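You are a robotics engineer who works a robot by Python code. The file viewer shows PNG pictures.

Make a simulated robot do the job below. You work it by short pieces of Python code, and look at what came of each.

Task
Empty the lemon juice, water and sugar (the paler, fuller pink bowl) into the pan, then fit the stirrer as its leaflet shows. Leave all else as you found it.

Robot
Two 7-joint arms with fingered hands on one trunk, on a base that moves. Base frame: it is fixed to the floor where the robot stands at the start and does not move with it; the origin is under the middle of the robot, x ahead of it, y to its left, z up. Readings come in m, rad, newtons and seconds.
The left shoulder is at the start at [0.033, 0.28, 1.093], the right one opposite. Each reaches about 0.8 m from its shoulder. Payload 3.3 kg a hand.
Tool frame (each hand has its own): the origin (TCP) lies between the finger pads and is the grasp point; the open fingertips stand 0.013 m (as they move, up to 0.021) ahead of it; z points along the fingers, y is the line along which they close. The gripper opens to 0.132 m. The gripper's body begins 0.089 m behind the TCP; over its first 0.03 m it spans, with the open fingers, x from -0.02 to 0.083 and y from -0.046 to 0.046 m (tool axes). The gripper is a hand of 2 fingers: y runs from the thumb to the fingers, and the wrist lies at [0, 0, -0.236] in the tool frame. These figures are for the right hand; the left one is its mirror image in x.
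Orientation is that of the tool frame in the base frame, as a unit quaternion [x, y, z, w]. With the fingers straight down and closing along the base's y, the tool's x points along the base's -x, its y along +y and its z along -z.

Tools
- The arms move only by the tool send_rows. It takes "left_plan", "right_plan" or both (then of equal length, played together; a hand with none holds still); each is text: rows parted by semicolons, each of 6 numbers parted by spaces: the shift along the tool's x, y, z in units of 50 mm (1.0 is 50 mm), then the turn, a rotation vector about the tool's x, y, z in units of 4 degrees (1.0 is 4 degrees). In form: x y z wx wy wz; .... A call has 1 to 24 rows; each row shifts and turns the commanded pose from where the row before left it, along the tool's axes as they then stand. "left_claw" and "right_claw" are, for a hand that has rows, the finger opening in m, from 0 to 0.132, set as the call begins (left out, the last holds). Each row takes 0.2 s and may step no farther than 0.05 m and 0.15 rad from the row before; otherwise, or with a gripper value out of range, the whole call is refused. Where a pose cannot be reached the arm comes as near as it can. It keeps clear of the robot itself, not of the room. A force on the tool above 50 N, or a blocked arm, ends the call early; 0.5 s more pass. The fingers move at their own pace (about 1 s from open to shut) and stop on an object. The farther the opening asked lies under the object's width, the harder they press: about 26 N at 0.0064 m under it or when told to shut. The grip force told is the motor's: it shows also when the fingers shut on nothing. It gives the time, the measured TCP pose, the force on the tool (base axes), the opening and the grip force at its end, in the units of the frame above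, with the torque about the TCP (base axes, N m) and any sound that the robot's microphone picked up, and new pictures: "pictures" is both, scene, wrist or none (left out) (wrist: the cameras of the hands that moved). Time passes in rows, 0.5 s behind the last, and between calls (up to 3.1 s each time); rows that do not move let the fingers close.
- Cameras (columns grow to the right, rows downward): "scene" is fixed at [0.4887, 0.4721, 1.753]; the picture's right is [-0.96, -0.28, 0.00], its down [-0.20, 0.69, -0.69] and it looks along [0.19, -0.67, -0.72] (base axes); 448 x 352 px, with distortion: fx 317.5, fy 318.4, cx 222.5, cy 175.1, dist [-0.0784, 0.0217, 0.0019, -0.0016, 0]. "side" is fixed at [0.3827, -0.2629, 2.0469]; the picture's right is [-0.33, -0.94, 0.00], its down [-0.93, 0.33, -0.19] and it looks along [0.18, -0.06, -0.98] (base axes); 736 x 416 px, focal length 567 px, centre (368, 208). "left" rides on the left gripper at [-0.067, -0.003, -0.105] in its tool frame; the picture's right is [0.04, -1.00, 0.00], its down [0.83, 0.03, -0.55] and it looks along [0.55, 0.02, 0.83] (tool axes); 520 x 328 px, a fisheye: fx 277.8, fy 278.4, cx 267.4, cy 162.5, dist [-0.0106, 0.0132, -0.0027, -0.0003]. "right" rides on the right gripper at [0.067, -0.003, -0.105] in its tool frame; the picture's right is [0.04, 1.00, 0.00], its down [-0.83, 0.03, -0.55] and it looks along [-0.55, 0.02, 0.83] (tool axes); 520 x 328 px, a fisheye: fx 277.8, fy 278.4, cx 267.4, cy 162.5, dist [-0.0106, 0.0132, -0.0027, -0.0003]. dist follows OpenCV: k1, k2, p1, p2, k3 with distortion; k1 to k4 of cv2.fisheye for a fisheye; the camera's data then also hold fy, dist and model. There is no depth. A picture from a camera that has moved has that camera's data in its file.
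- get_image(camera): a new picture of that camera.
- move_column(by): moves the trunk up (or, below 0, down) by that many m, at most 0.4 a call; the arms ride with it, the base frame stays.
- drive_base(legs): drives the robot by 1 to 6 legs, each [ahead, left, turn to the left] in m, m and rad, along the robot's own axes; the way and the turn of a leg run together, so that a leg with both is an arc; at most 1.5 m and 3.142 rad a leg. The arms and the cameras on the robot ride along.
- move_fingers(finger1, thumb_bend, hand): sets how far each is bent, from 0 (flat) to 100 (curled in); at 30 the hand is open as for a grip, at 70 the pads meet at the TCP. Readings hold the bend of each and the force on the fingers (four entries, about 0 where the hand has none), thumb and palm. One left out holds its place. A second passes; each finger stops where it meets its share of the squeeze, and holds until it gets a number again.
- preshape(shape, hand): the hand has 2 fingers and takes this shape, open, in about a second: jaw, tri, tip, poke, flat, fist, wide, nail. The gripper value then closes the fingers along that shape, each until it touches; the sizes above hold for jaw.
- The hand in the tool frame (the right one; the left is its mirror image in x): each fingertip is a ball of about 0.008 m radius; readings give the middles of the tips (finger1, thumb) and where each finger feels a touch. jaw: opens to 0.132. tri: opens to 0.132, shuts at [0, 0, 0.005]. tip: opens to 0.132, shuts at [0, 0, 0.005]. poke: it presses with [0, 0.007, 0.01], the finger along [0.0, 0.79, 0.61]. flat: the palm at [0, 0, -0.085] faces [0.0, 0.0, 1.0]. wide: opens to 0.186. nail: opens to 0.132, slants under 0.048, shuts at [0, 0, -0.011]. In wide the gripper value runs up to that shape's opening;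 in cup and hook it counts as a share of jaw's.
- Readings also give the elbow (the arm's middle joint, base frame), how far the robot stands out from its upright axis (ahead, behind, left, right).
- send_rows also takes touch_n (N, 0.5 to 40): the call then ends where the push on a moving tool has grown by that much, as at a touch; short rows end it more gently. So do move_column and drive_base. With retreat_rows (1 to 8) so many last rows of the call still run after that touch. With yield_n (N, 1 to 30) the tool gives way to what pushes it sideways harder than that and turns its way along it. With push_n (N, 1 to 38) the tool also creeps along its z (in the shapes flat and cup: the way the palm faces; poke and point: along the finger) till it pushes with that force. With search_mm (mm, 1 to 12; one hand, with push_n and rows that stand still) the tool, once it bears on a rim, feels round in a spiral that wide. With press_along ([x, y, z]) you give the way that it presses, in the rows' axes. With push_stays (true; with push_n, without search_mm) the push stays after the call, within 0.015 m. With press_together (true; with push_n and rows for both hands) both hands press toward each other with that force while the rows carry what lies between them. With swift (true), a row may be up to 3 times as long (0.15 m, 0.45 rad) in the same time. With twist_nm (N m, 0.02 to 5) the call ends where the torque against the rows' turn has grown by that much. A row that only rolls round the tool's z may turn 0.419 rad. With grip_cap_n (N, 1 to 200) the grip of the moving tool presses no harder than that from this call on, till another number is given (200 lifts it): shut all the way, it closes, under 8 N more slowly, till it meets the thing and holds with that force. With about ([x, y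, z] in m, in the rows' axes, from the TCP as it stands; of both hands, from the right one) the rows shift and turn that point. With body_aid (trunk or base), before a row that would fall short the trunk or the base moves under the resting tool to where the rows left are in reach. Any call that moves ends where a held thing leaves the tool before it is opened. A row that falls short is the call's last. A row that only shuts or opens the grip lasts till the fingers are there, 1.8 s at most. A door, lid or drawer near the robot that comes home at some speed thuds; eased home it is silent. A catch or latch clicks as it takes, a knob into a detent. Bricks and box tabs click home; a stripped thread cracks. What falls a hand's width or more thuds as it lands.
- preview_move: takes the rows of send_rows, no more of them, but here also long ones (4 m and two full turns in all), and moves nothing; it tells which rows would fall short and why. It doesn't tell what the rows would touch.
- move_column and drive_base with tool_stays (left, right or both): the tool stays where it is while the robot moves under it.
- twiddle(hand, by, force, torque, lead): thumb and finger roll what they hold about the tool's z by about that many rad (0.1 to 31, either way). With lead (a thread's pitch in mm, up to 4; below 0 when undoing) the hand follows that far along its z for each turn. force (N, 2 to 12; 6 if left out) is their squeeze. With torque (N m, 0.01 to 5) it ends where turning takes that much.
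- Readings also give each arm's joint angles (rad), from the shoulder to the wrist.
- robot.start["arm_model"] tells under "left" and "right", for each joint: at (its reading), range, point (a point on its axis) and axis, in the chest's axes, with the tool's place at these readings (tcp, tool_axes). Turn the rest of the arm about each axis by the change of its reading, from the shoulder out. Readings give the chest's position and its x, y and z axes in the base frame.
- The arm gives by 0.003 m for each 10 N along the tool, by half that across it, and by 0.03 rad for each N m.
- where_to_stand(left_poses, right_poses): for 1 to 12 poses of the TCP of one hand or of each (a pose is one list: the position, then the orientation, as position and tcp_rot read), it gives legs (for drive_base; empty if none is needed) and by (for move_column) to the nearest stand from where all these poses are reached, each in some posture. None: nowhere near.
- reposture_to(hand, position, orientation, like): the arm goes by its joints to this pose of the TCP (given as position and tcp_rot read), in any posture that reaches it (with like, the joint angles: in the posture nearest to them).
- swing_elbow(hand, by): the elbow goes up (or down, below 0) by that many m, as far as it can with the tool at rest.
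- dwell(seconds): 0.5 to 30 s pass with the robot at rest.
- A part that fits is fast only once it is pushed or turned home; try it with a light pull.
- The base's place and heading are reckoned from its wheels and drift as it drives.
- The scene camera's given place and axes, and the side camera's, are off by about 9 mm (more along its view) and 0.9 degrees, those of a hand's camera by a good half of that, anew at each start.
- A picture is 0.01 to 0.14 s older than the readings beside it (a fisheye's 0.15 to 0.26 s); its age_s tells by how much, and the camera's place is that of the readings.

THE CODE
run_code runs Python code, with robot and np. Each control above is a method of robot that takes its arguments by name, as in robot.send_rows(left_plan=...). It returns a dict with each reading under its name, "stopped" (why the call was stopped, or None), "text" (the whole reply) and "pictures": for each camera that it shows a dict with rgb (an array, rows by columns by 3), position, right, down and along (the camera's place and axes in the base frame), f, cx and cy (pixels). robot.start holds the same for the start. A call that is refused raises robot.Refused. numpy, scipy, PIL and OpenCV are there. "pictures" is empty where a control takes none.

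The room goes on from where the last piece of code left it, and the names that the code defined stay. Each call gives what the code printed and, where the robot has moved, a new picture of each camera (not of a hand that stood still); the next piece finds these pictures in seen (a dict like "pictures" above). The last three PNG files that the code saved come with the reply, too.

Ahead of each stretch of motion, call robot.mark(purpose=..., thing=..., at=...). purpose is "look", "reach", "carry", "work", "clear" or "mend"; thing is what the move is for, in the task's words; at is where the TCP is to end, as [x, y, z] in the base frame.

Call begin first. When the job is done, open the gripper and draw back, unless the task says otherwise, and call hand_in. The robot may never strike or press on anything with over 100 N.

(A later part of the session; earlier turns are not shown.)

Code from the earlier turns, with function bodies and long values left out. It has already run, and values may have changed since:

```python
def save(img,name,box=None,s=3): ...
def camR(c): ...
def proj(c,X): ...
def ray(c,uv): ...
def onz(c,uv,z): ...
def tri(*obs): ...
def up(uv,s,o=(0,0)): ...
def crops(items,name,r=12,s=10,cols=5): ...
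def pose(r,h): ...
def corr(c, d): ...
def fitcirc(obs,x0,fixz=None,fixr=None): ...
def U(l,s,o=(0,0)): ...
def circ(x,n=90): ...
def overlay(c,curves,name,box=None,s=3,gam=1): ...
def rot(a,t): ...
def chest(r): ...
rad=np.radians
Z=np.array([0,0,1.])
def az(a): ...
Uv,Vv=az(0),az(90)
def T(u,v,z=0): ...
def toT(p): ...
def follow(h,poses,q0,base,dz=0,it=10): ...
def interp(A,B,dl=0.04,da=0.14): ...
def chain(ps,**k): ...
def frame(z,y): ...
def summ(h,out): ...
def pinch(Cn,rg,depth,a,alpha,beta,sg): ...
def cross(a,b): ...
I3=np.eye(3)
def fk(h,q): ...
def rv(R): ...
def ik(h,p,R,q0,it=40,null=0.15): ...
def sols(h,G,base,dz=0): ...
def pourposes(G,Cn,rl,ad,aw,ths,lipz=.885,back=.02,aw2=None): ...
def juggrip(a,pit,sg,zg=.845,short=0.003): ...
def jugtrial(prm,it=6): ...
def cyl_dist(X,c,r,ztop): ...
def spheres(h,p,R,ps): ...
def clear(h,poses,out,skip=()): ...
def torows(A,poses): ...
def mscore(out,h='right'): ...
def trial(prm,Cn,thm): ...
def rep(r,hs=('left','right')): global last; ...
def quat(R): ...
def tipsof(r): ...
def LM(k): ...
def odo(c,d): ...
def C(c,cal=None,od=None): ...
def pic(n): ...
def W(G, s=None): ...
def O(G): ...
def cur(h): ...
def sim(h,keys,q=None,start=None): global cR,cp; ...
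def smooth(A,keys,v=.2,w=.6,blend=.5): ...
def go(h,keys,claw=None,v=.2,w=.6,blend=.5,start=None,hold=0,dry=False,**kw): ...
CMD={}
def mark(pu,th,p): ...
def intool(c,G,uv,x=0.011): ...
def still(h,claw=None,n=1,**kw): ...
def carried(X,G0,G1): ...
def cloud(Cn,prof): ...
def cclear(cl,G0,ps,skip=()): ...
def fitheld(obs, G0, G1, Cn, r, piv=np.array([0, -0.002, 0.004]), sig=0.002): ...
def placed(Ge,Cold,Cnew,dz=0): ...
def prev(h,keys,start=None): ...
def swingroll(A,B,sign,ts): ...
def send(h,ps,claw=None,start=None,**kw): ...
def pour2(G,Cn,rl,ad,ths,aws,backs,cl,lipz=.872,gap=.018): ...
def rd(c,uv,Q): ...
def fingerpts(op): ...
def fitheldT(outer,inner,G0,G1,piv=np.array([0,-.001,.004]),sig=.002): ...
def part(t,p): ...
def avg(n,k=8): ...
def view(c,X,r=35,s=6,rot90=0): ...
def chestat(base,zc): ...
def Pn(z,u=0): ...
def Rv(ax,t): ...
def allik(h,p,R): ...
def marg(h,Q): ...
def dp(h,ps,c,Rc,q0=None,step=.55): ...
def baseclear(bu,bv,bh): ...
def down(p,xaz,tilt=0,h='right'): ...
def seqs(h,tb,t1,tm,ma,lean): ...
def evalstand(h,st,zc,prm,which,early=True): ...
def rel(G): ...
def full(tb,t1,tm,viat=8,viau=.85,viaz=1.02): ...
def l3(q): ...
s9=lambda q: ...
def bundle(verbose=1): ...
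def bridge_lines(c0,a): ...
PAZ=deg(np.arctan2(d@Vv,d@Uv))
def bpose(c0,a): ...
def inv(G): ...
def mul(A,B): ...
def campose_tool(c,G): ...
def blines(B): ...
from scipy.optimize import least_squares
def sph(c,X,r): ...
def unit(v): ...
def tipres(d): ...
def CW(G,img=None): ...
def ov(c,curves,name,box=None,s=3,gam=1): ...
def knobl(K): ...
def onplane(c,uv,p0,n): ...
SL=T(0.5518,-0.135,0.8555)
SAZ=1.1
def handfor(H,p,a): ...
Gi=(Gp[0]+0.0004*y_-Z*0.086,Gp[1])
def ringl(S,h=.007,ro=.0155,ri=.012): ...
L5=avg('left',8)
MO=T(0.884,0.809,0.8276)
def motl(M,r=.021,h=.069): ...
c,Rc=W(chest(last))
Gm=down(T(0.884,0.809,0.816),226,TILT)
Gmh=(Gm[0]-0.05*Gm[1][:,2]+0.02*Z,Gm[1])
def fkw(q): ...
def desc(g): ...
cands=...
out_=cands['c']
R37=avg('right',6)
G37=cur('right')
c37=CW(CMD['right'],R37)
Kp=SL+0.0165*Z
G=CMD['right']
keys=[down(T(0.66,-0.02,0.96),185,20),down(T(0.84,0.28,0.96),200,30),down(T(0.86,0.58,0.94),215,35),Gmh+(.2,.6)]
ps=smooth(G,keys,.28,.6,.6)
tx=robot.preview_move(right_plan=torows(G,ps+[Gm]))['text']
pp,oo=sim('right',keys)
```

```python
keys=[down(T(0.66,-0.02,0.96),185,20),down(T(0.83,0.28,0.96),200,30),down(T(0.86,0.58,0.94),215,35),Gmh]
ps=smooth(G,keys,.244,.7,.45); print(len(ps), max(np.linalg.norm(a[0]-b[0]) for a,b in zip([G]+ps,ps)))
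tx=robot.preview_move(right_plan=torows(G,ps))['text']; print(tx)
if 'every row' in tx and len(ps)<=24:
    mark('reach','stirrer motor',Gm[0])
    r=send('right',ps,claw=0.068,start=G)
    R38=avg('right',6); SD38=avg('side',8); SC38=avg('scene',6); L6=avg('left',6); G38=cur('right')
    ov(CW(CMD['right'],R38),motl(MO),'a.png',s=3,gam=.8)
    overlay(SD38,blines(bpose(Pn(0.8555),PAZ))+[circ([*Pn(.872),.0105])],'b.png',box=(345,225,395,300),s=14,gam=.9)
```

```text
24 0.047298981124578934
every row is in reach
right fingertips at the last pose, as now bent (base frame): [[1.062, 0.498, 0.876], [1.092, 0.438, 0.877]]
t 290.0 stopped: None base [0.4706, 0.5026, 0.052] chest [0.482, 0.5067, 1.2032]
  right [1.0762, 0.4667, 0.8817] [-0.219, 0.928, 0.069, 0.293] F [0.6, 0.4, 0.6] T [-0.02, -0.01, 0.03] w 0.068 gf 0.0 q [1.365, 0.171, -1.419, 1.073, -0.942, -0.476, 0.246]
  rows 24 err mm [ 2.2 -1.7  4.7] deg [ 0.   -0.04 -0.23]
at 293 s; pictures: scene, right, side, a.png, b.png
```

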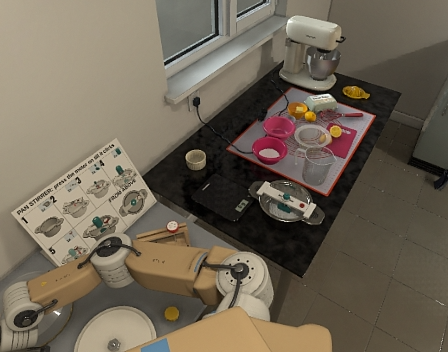

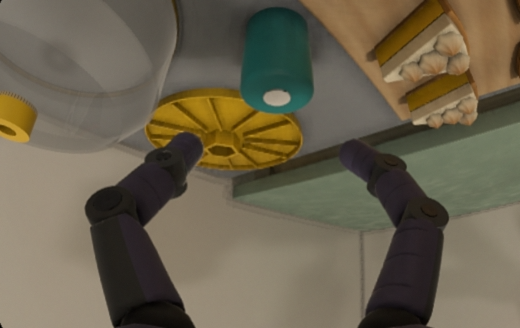

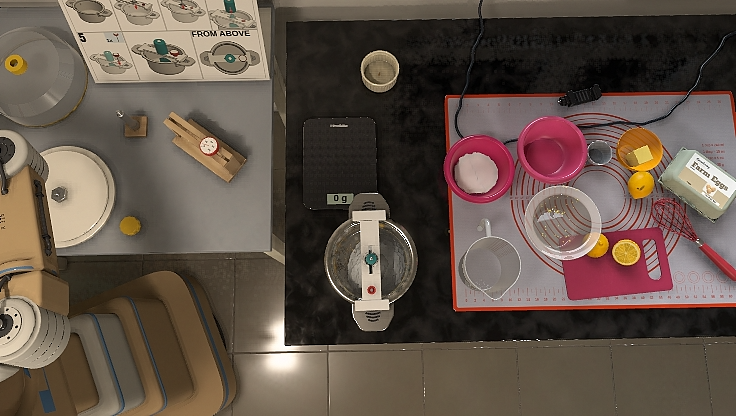

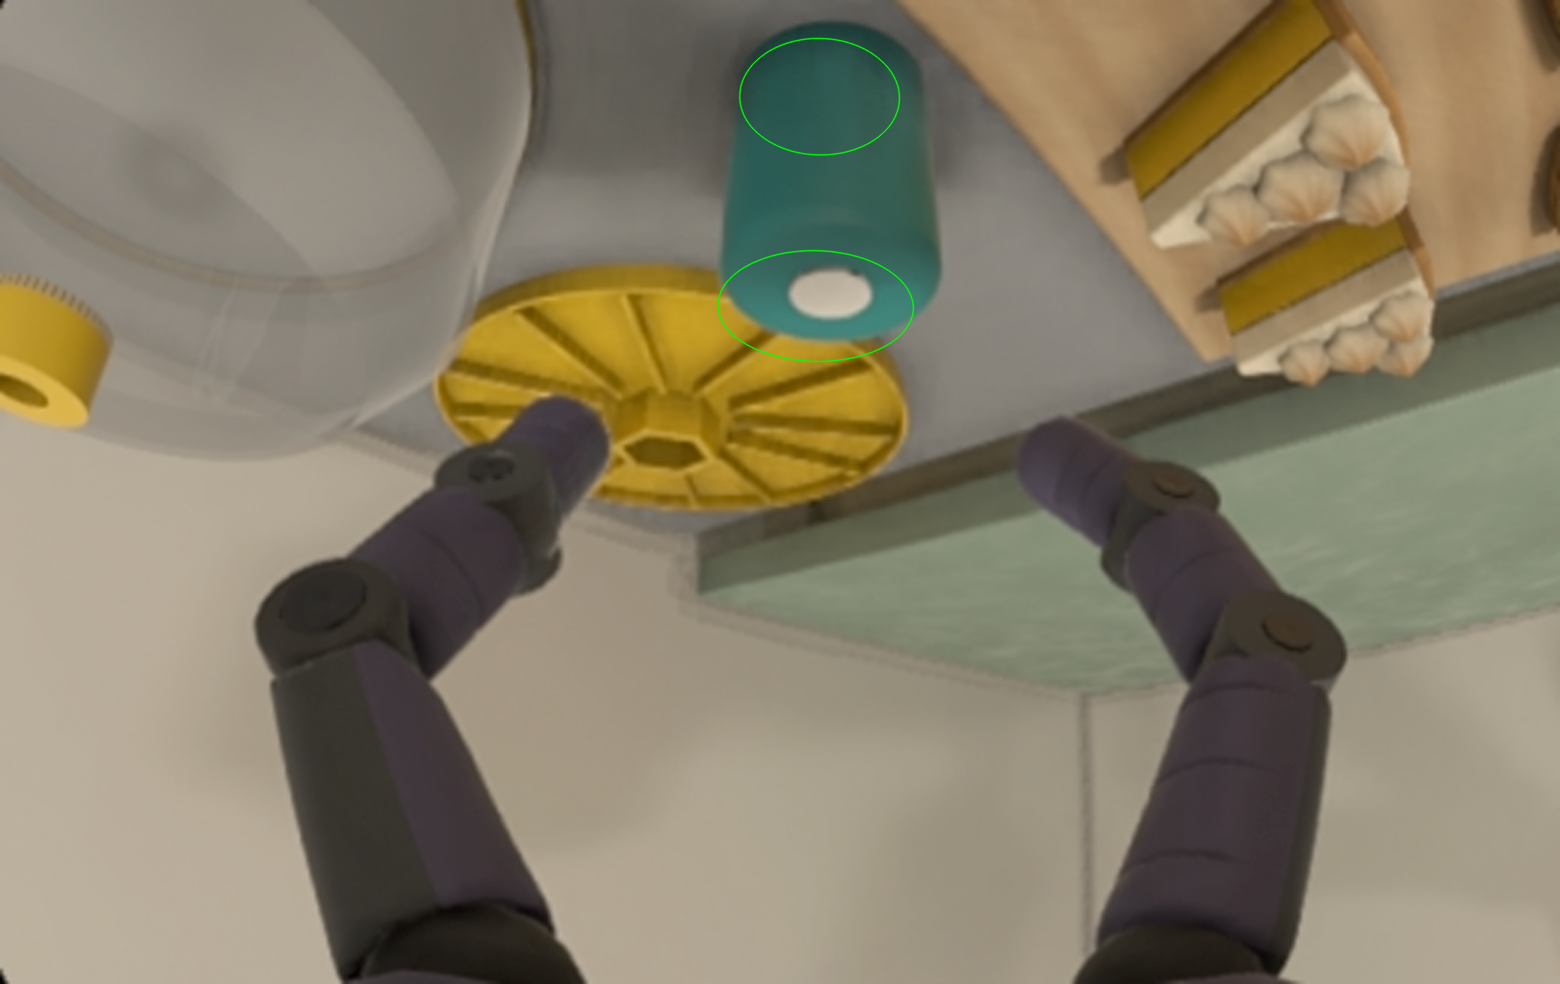

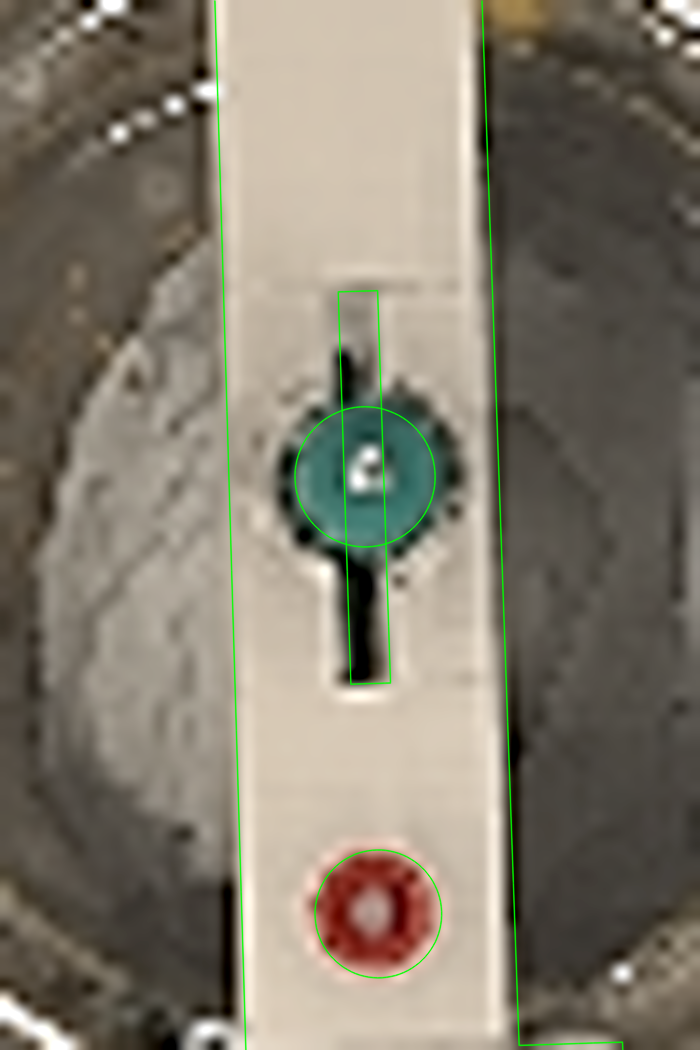

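```python
cm=CW(G38,R38); cm2=C(R38); cl=C(L5)
print(tri((cm,up((831,294),3)),(cl,up((141,349),3)))[0]@np.stack([Uv,Vv,Z],1), tri((cm2,up((831,294),3)),(cl,up((141,349),3))))
print(toT(cm['position']),toT(cm2['position']))
save(R38,'a.png',box=(225,0,330,125),s=8)
save(L6,'b.png',box=(20,65,90,135),s=10)
```

```text
[0.8836 0.8101 0.8269] (array([1.0995, 0.4787, 0.8278]), [array([ 1. , -2.9]), array([0.1, 1.1])])
[0.7869 0.6977 0.9344] [0.7868 0.6978 0.9358]
at 293 s; pictures: a.png, b.png
```

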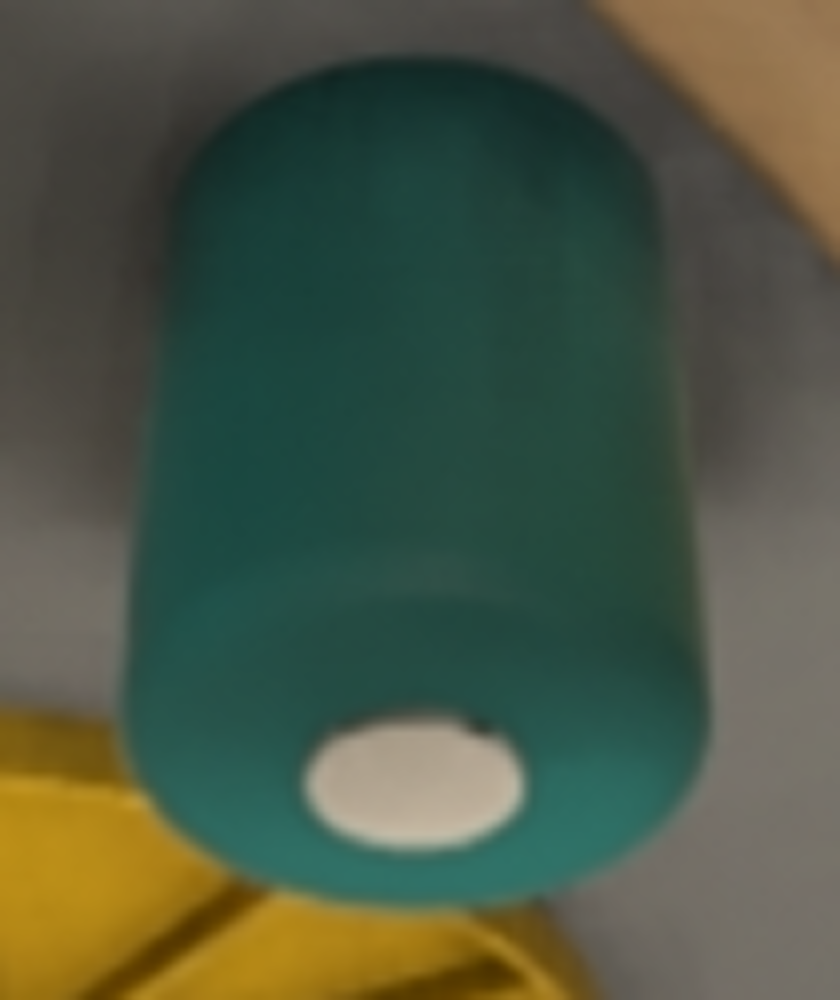

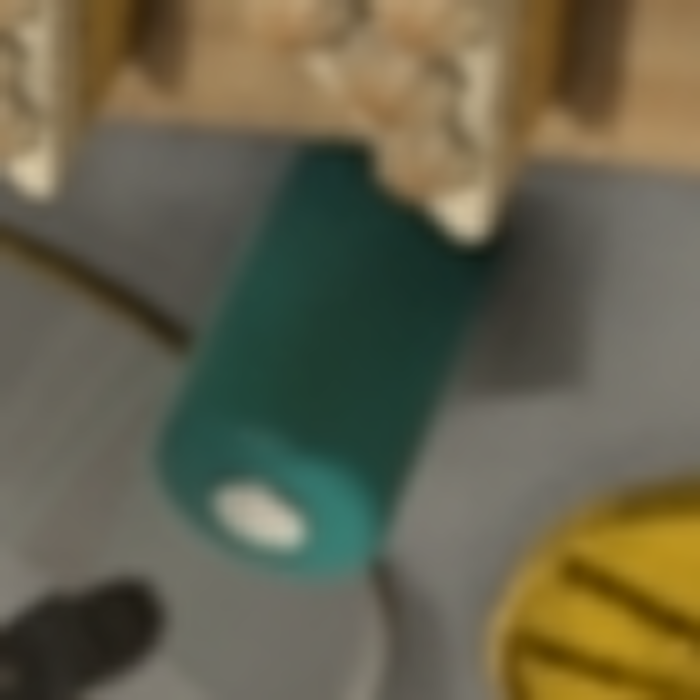

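```python
oo=(225,0)
arc=[(420,56),(300,82),(220,140),(180,200),(540,82),(620,145),(658,205)]; sides=[(163,350),(128,620),(683,370),(708,640),(143,480),(697,500)]
for z0 in (0.757,0.759,0.761):
    def f(x):
        r=[]
        for p in arc: X=onz(cm,up(p,8,oo),z0); r.append(np.hypot(X[0]-x[0],X[1]-x[1])-x[2])
        for p in sides:
            d=ray(cm,up(p,8,oo)); n=unit([-d[1],d[0],0]); r.append(2*(abs((np.array([x[0],x[1],0])-cm['position'])@n)-x[2]))
        X=onz(cm,up((415,783),8,oo),x[3]); r+=[X[0]-x[0],X[1]-x[1]]
        return np.array(r)
    s_=least_squares(f,[MO[0],MO[1],.023,.828]); print(z0,toT([s_.x[0],s_.x[1],s_.x[3]]),round(s_.x[2],4),np.round(s_.fun*1000,1))
    print('  left px',proj(cl,[s_.x[0],s_.x[1],s_.x[3]]),up((260,515),10,(20,65)), 'left width',np.linalg.norm(onz(cl,up((157,455),10,(20,65)),.82)-onz(cl,up((378,550),10,(20,65)),.82)))
```

```text
0.757 [0.8867 0.8132 0.8249] 0.0252 [ 0.5  0.  -0.4 -0.1  0.2 -0.6 -0.4 -0.7  0.4  0.1 -0.   0.4  0.3  0.1 -0.2]
  left px [[ 48.9724 116.858 ]] [ 45.55 116.05] left width 0.047411449981905836
0.759 [0.8855 0.8119 0.8262] 0.0249 [ 0.5  0.  -0.4 -0.1  0.2 -0.6 -0.4 -0.7  0.4  0.1 -0.   0.4  0.3  0.1 -0.2]
  left px [[ 47.9665 117.0112]] [ 45.55 116.05] left width 0.047411449981905836
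0.761 [0.8844 0.8106 0.8274] 0.0246 [ 0.5  0.  -0.4 -0.1  0.2 -0.6 -0.4 -0.7  0.4  0.1 -0.   0.4  0.3  0.1 -0.2]
  left px [[ 46.9575 117.1656]] [ 45.55 116.05] left width 0.047411449981905836
at 293 s; pictures: none, as the robot has not moved
```

```python
MO=T(0.885,0.8113,0.8268); Rm_=G38[1]
Gm=(np.array([MO[0],MO[1],0.806])-Rm_@np.array([0,0,.0045]),Rm_)
tips=[Gm[0]+Rm_@np.array([0,s*.042,.0045]) for s in (1,-1)]; print([toT(t) for t in tips])
for p in [(1160,245),(1240,372),(1235,225),(1305,375)]:
    X=onz(cm,up(p,3),0.803); print(toT(X),round(np.linalg.norm((X-tips[0])[:2]),3))
for p in [(535,60),(520,170),(522,5)]:
    X=onz(cm,up(p,3),0.762); print('dome',toT(X),round(np.linalg.norm((X-tips[1])[:2]),3))
ps=smooth(G38,[(Gm[0]+0.025*Z-0.003*az(46),Rm_,.1,.5),Gm+(.06,.5)],blend=.3)
tx=robot.preview_move(right_plan=torows(G38,ps))['text']; print(len(ps),tx)
```

```text
[array([0.8549, 0.8406, 0.806 ]), array([0.9151, 0.782 , 0.806 ])]
[0.8256 0.8702 0.803 ] 0.042
[0.8259 0.9493 0.803 ] 0.113
[0.8053 0.8734 0.803 ] 0.059
[0.8056 0.9655 0.803 ] 0.134
dome [0.9306 0.7465 0.762 ] 0.039
dome [0.9702 0.7672 0.762 ] 0.057
dome [0.9176 0.7335 0.762 ] 0.049
7 every row is in reach
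right fingertips at the last pose, as now bent (base frame): [[1.081, 0.522, 0.804], [1.119, 0.446, 0.804]]
at 297 s; pictures: scene, side
```

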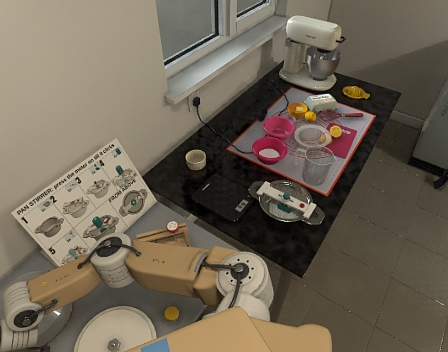

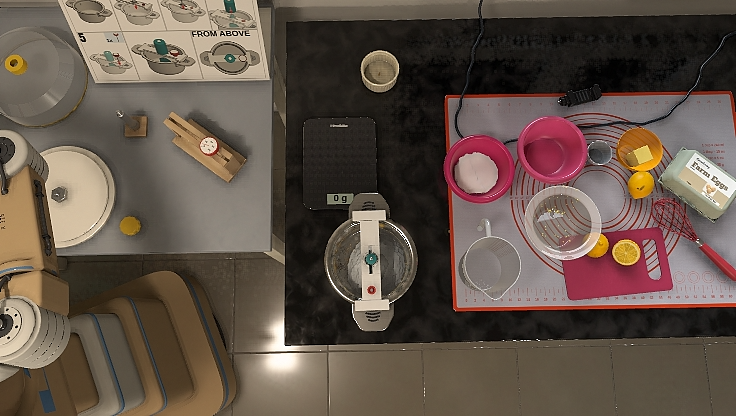

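```python
rimp=[(520,0),(533,60),(532,110),(520,170)]
D=np.array([onz(cm,up(p,3),0.761) for p in rimp]); kn=T(1.0,0.657,0.869)
print([round(np.linalg.norm((d-kn)[:2]),4) for d in D])
cS=C(SD38); print([toT(onz(cS,p,0.761)) for p in [(87,75),(75,108),(45,126),(20,124)]])
for xaz in (226,218,212):
    Rr=down(MO,xaz,35)[1]; g=(np.array([MO[0],MO[1],0.806])-Rr@np.array([0,0,.0045]),Rr)
    for w in (.068,.062):
        F=fingerpts(w); X=F[0] if isinstance(F,tuple) else F
        Xw=g[0]+np.array(X)[:,:3]@Rr.T; dd=np.linalg.norm((Xw-kn)[:,:2],axis=1); i=np.argsort(dd)[:3]
        print(xaz,w,[(round(dd[k],3),round(Xw[k,2],3)) for k in i])
    Q=allik('right',(g[0]-c)@Rc,Rc.T@g[1]); print(len(Q),marg('right',Q).max())
```

```text
[np.float64(0.1118), np.float64(0.1124), np.float64(0.1125), np.float64(0.1142)]
[array([1.0154, 0.5466, 0.761 ]), array([0.9315, 0.5693, 0.761 ]), array([0.8874, 0.6375, 0.761 ]), array([0.8933, 0.6975, 0.761 ])]
226 0.068 [(np.float64(0.139), np.float64(0.851)), (np.float64(0.139), np.float64(0.851)), (np.float64(0.14), np.float64(0.845))]
226 0.062 [(np.float64(0.139), np.float64(0.851)), (np.float64(0.139), np.float64(0.851)), (np.float64(0.141), np.float64(0.845))]
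51 0.2655518705897047
218 0.068 [(np.float64(0.144), np.float64(0.851)), (np.float64(0.144), np.float64(0.851)), (np.float64(0.144), np.float64(0.845))]
218 0.062 [(np.float64(0.144), np.float64(0.851)), (np.float64(0.144), np.float64(0.851)), (np.float64(0.145), np.float64(0.845))]
50 0.26971577968724875
212 0.068 [(np.float64(0.148), np.float64(0.839)), (np.float64(0.148), np.float64(0.845)), (np.float64(0.148), np.float64(0.833))]
212 0.062 [(np.float64(0.149), np.float64(0.851)), (np.float64(0.149), np.float64(0.851)), (np.float64(0.149), np.float64(0.845))]
49 0.25153425337739893
at 297 s; pictures: none, as the robot has not moved
```

```python
Rm_=rot(Z,rad(-5))@G38[1]
Gm=(np.array([MO[0],MO[1],0.806])-Rm_@np.array([0,0,.0045]),Rm_)
ps=smooth(G38,[(Gm[0]+0.03*Z-0.003*az(41),Rm_,.1,.5),Gm+(.06,.5)],blend=.3)
mark('reach','stirrer motor',Gm[0])
r=send('right',ps,claw=0.064,start=G38)
R39=avg('right',6); L7=avg('left',6); G39=cur('right')
ov(CW(Gm,R39),motl(MO-.005*Z,.0247,.062)+[circ([*MO,.0087])],'a.png',box=(150,0,400,260),s=4,gam=.7)
save(L7,'b.png',box=(0,30,130,160),s=7)
```

```text
t 299.1 stopped: None base [0.4706, 0.5026, 0.052] chest [0.4819, 0.5071, 1.2032]
  right [1.0967, 0.4849, 0.8079] [-0.179, 0.937, 0.057, 0.295] F [-0.8, 0.1, 0.7] T [0.01, 0.02, -0.03] w 0.0635 gf 0.1 q [1.257, -0.054, -1.499, 0.616, -0.702, -0.387, 0.093]
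  rows 7 err mm [-2.2  2.7 -1.8] deg [0.05 0.1  0.1 ]
at 300 s; pictures: scene, right, side, a.png, b.png
```

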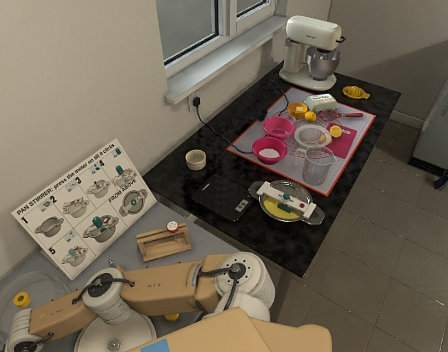

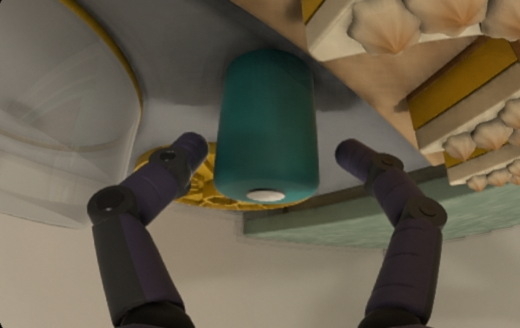

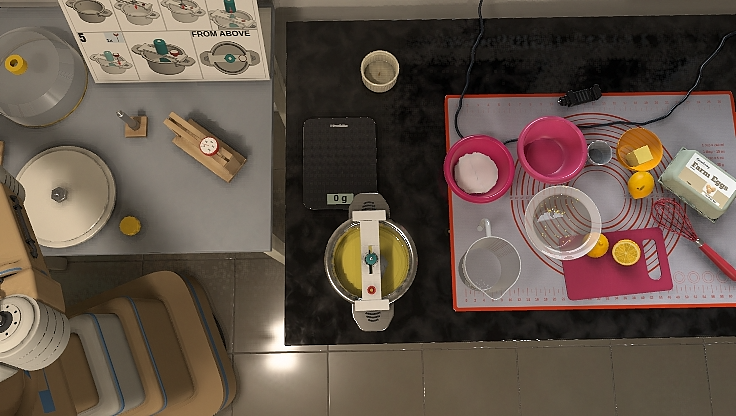

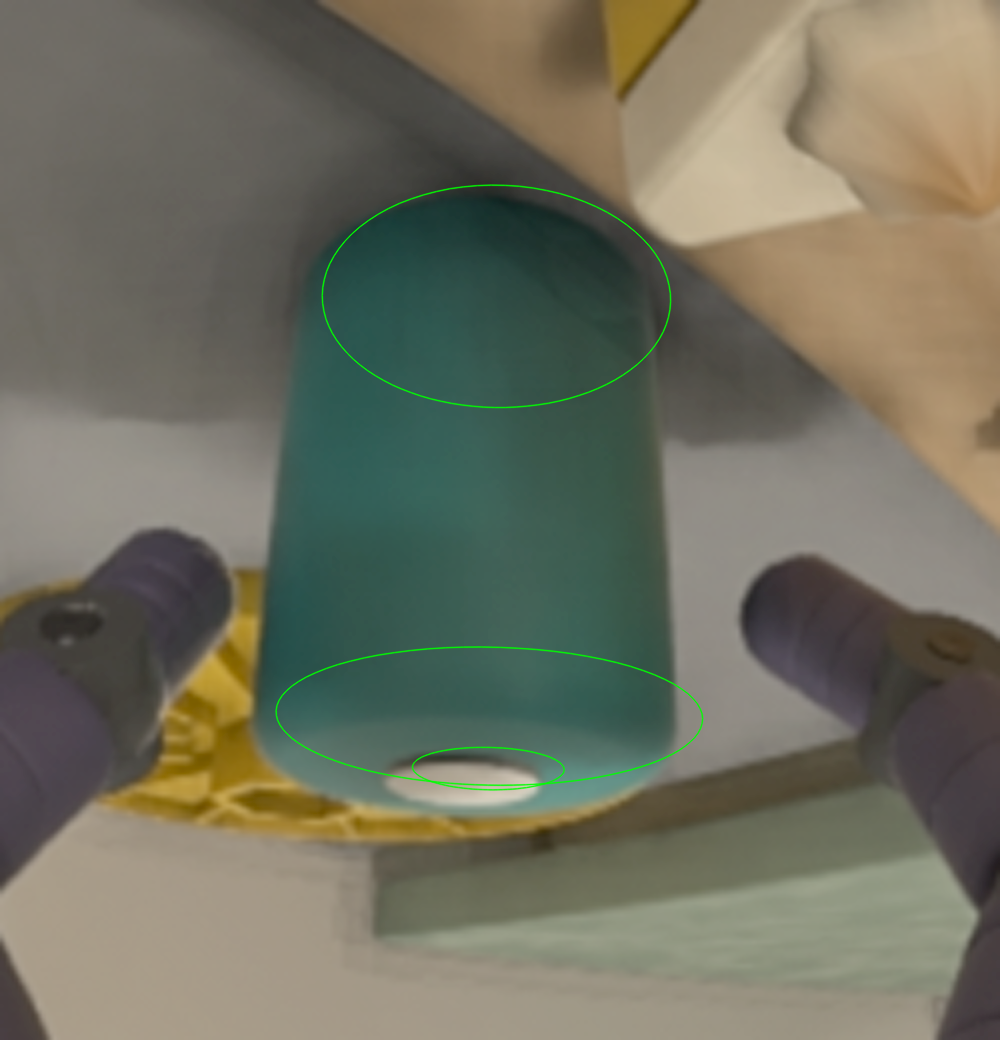

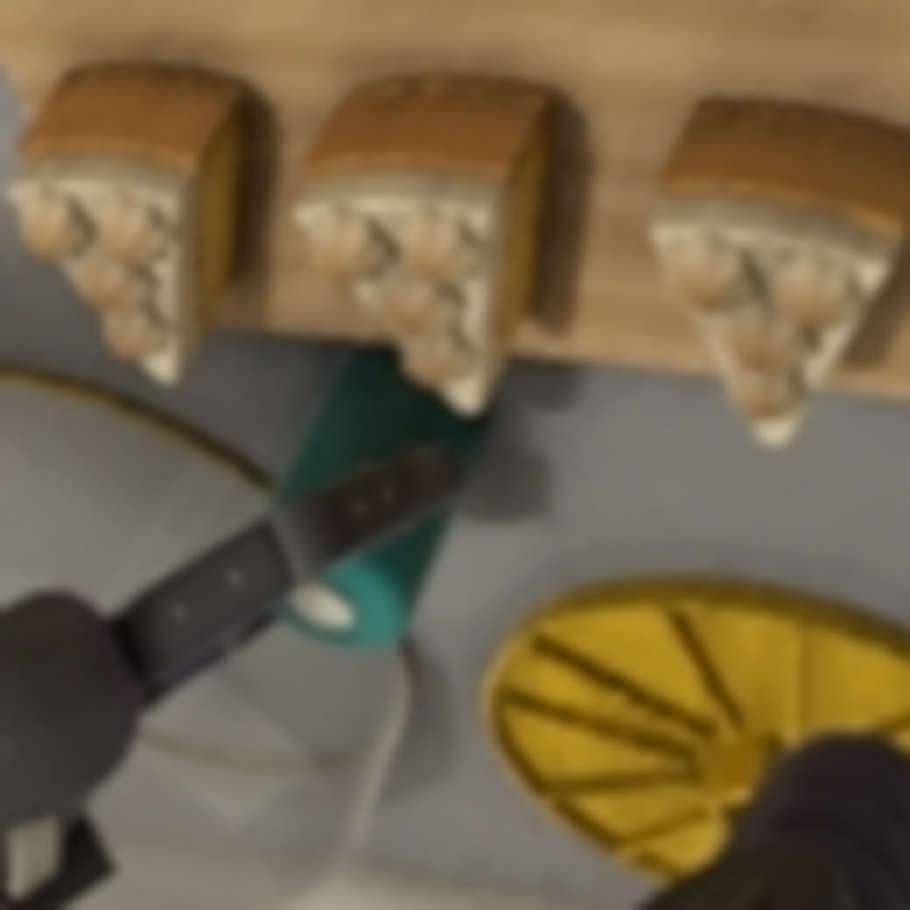

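```python
cm=CW(Gm,R39); oo=(150,0)
arc=[(475,193),(400,205),(335,240),(560,210),(620,245)]; sides=[(297,330),(275,480),(256,690),(660,400),(672,600),(677,710)]
def f(x):
    r=[]
    for p in arc: X=onz(cm,up(p,4,oo),x[2]-.0668); r.append(np.hypot(X[0]-x[0],X[1]-x[1])-.0247)
    for p in sides:
        d=ray(cm,up(p,4,oo)); n=unit([-d[1],d[0],0]); r.append(2*(abs((np.array([x[0],x[1],0])-cm['position'])@n)-.0247))
    r+=list((proj(cm,x)[0]-up((462,782),4,oo))*.0005)
    return np.array(r)
s_=least_squares(f,MO); print(toT(s_.x),np.round(s_.fun*1000,1)); M1=s_.x
print('offset',(M1-MO)@np.stack([az(221),az(131),Z],1),'by readings',(Gm[0]-G39[0])@np.stack([az(221),az(131),Z],1))
```

```text
[0.887  0.8094 0.8283] [ 0.2 -0.1 -0.2 -0.1  0.  -0.1  0.5 -0.5  0.2 -0.1 -0.2  0.2 -0. ]
offset [-0.0002 -0.0028  0.0015] by readings [-0.001  -0.0033  0.0018]
at 300 s; pictures: none, as the robot has not moved
```

```python
d_=-0.0028*az(131)+0.0005*Z
Gm2=(Gm[0]+d_,Gm[1])
r=send('right',[Gm2,Gm2,Gm2,Gm2],claw=0.035,start=Gm,grip_cap_n=200)
print(r['right_finger forces'],r['right_fingertips'],r.get('right_touch'))
R40=avg('right',6)
ov(CW(Gm2,R40),motl(M1-.005*Z,.0247,.062)+[circ([*M1,.0087])],'a.png',box=(150,0,400,260),s=4,gam=.7)
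back=[(Gm2[0]+0.10*Z,Gm2[1]),down(T(0.86,0.56,0.975),205,35),down(T(0.83,0.22,0.985),190,35),down(T(0.64,-0.07,0.985),183,35),down(Pn(0.965),181,35),down(Pn(0.90),181,35)]
prev('right',back,start=Gm2)
```

```text
t 301.2 stopped: None base [0.4706, 0.5026, 0.052] chest [0.4821, 0.5071, 1.2032]
  right [1.0978, 0.4816, 0.8076] [-0.179, 0.937, 0.057, 0.295] F [0.0, 0.4, 0.8] T [0.01, -0.02, 0.01] w 0.0445 gf 26.0 q [1.258, -0.045, -1.499, 0.625, -0.705, -0.386, 0.093]
  rows 4 err mm [-2.1  2.  -2.6] deg [0.05 0.1  0.1 ]
[23.1, 0.1, 0.0, 0.0, 23.1, 0.1] [[0.0004, 0.0304, 0.0038], [0.0, -0.0288, 0.0037]] [[0.0006, 0.0256, 0.0053], [0.0, -0.0245, 0.0043]]
every row is in reach
at 301 s; pictures: scene, right, side, a.png
```

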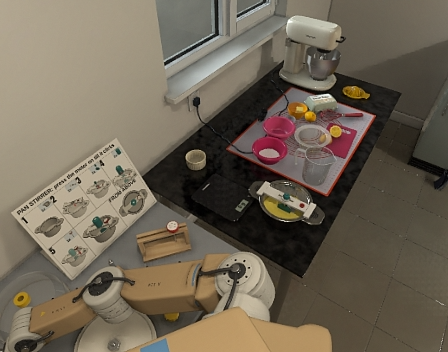

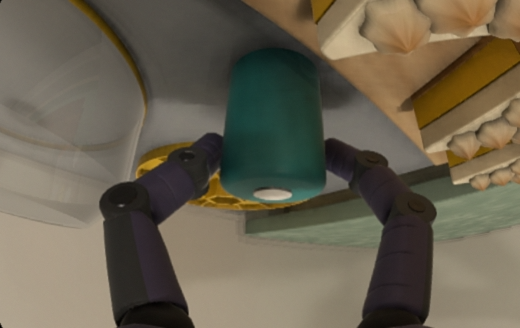

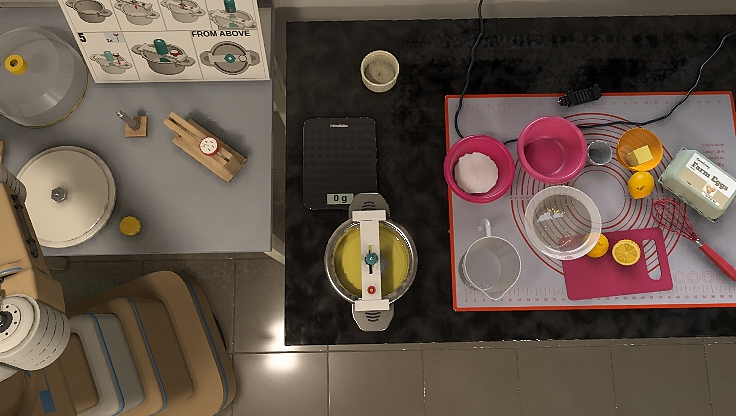

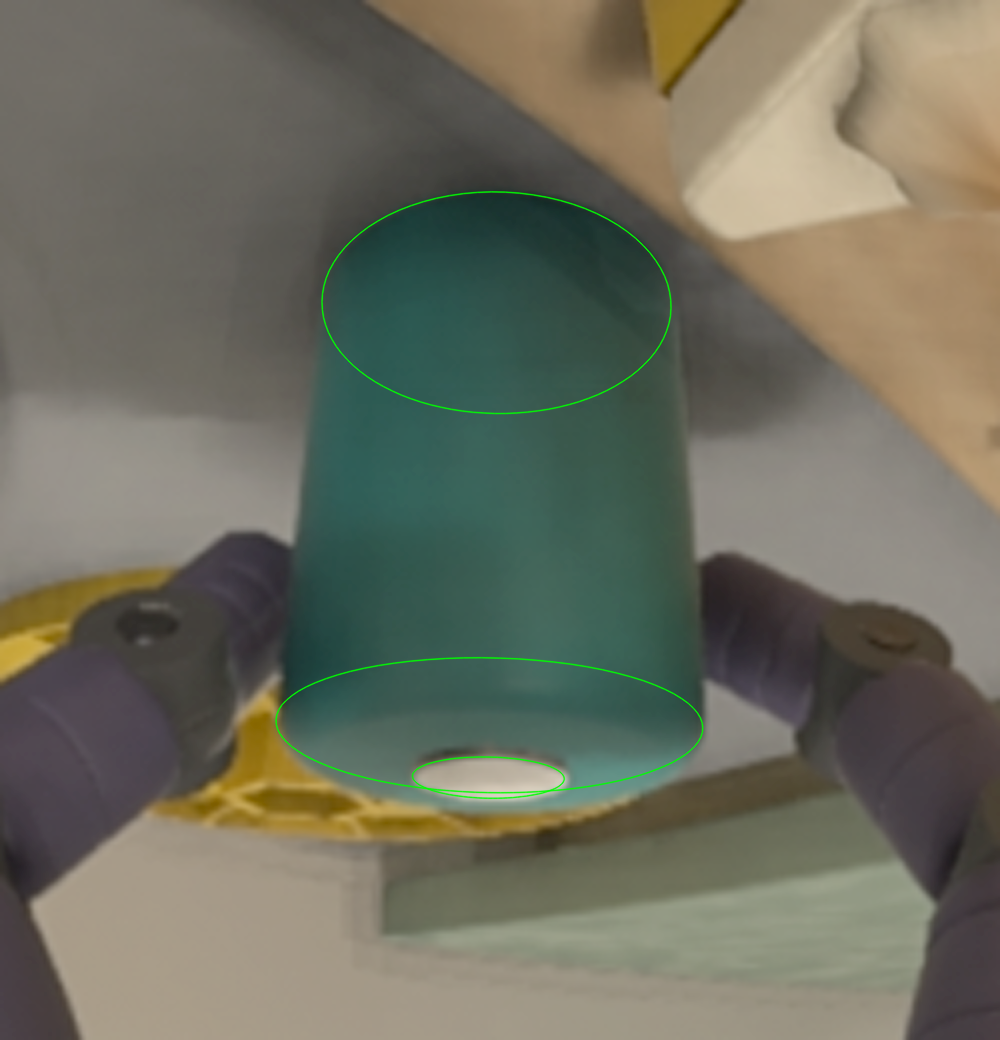

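```python
HM=mul(inv(Gm2),(M1-.0668*Z,np.stack([az(221),az(311),Z],1))); print(HM)
Gc0=(cur('right')[0]+0.0005*Z,Gm2[1])   # start from the measured place so that the drift does not add up
mark('carry','stirrer motor',handfor(HM,SL+0.005*Z,181)[0])
k1=[handfor(HM,M1*[1,1,0]+Z*0.82,221)+(.12,.5),handfor(HM,T(0.865,0.72,0.90),215)+(.2,.5)]
r=go('right',k1,start=Gc0,blend=.5)
R41=avg('right',4)
G=cur('right'); print('weight',r['right_wrist_force'])
Gph=handfor(HM,SL+Z*0.037,181.1)
k2=[handfor(HM,T(0.85,0.5,0.925),203),handfor(HM,T(0.81,0.2,0.94),190),handfor(HM,T(0.60,-0.09,0.935),182),Gph]
ps=smooth(G,k2,.244,.6,.6); print(len(ps),robot.preview_move(right_plan=torows(G,ps))['text'])
ov(CW(Gm2,R41),motl(M1-.005*Z,.0247,.062)+[circ([*M1,.0087])],'a.png',box=(150,0,400,260),s=4,gam=.7)
```

```text
(array([0.0256, 0.    , 0.0415]), array([[ 0.8187, -0.0032, -0.5742],
       [-0.0041, -1.    , -0.0003],
       [-0.5742,  0.0026, -0.8187]]))
t 304.0 stopped: None base [0.4706, 0.5025, 0.052] chest [0.482, 0.5061, 1.2024]
  right [1.0509, 0.4015, 0.949] [-0.129, 0.945, 0.043, 0.297] F [-0.2, 0.1, -1.8] T [-0.03, 0.06, 0.02] w 0.0445 gf 25.7 q [1.457, 0.346, -1.299, 1.428, -1.3, -0.593, 0.681]
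  rows 9 err mm [ 1.3 -1.2  0.3] deg [0.24 0.18 0.08]
   ["right joints allow a turn about the tool's z of: [2.443, -4.189]"]
weight [-0.2, 0.1, -1.8]
23 every row is in reach
right fingertips at the last pose, as now bent (base frame): [[0.484, -0.273, 0.938], [0.466, -0.329, 0.938]]
at 304 s; pictures: scene, right, side, a.png
```

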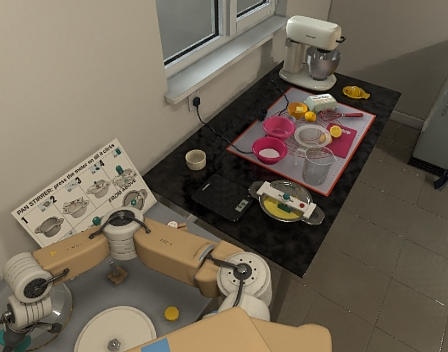

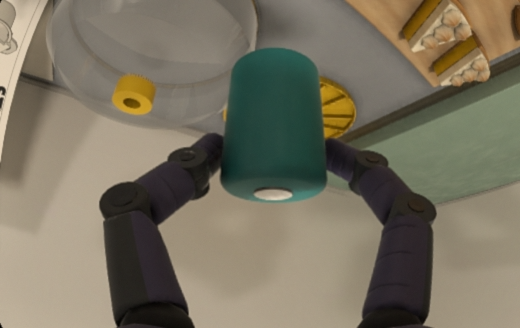

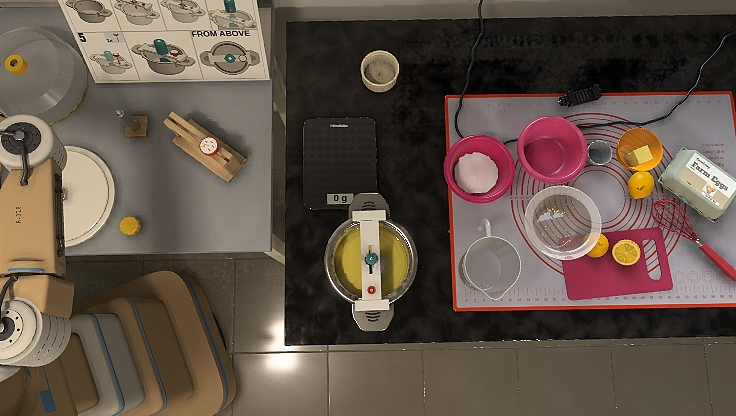

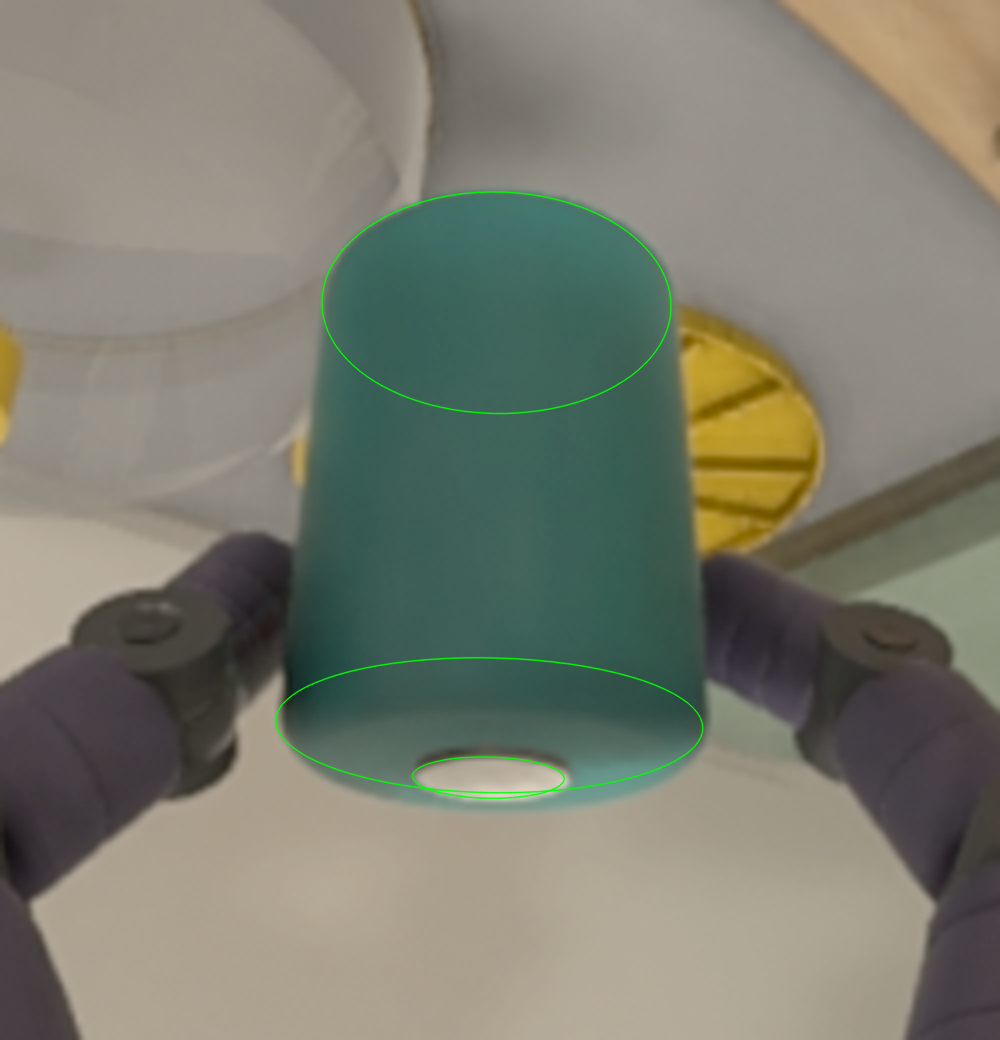

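```python
r=send('right',ps,start=G)
R42=avg('right',6); SD42=avg('side',8); SC42=avg('scene',6); G42=cur('right')
def mot(P): return [circ([*P[0],.0247]),circ([*(P[0]+.062*P[1][:,2]),.0247]),circ([*(P[0]+.0668*P[1][:,2]),.0087])]
P=mul(G42,HM); print(toT(P[0]),P[1][:,2])
ov(CW(G42,R42),blines(bpose(SL,SAZ))+[circ([*(SL+.007*Z),.0157]),circ([*SL,.0157]),circ([*(SL+.0165*Z),.0105])]+mot(P)[:1],'a.png',box=(200,0,350,130),s=7,gam=.7)
overlay(SD42,blines(bpose(Pn(0.8555),PAZ))+mot((Pn(P[0][2]),I3)),'b.png',box=(335,205,405,315),s=9,gam=.8)
save(SC42,'c.png',box=(245,150,335,240),s=10)
```

```text
t 309.7 stopped: None base [0.4706, 0.5026, 0.052] chest [0.479, 0.5023, 1.202]
  right [0.4717, -0.3022, 0.9409] [0.151, 0.942, -0.048, 0.296] F [0.1, 0.0, -2.7] T [-0.02, 0.02, -0.04] w 0.0445 gf 26.5 q [1.438, 2.229, -1.796, 0.717, -1.023, 0.85, -0.901]
  rows 23 err mm [-0.8 -2.3 -0.3] deg [0.   0.15 0.12]
[ 0.5517 -0.1375  0.8922] [ 0.0026 -0.      1.    ]
at 310 s; pictures: scene, right, side, a.png, b.png, c.png
```

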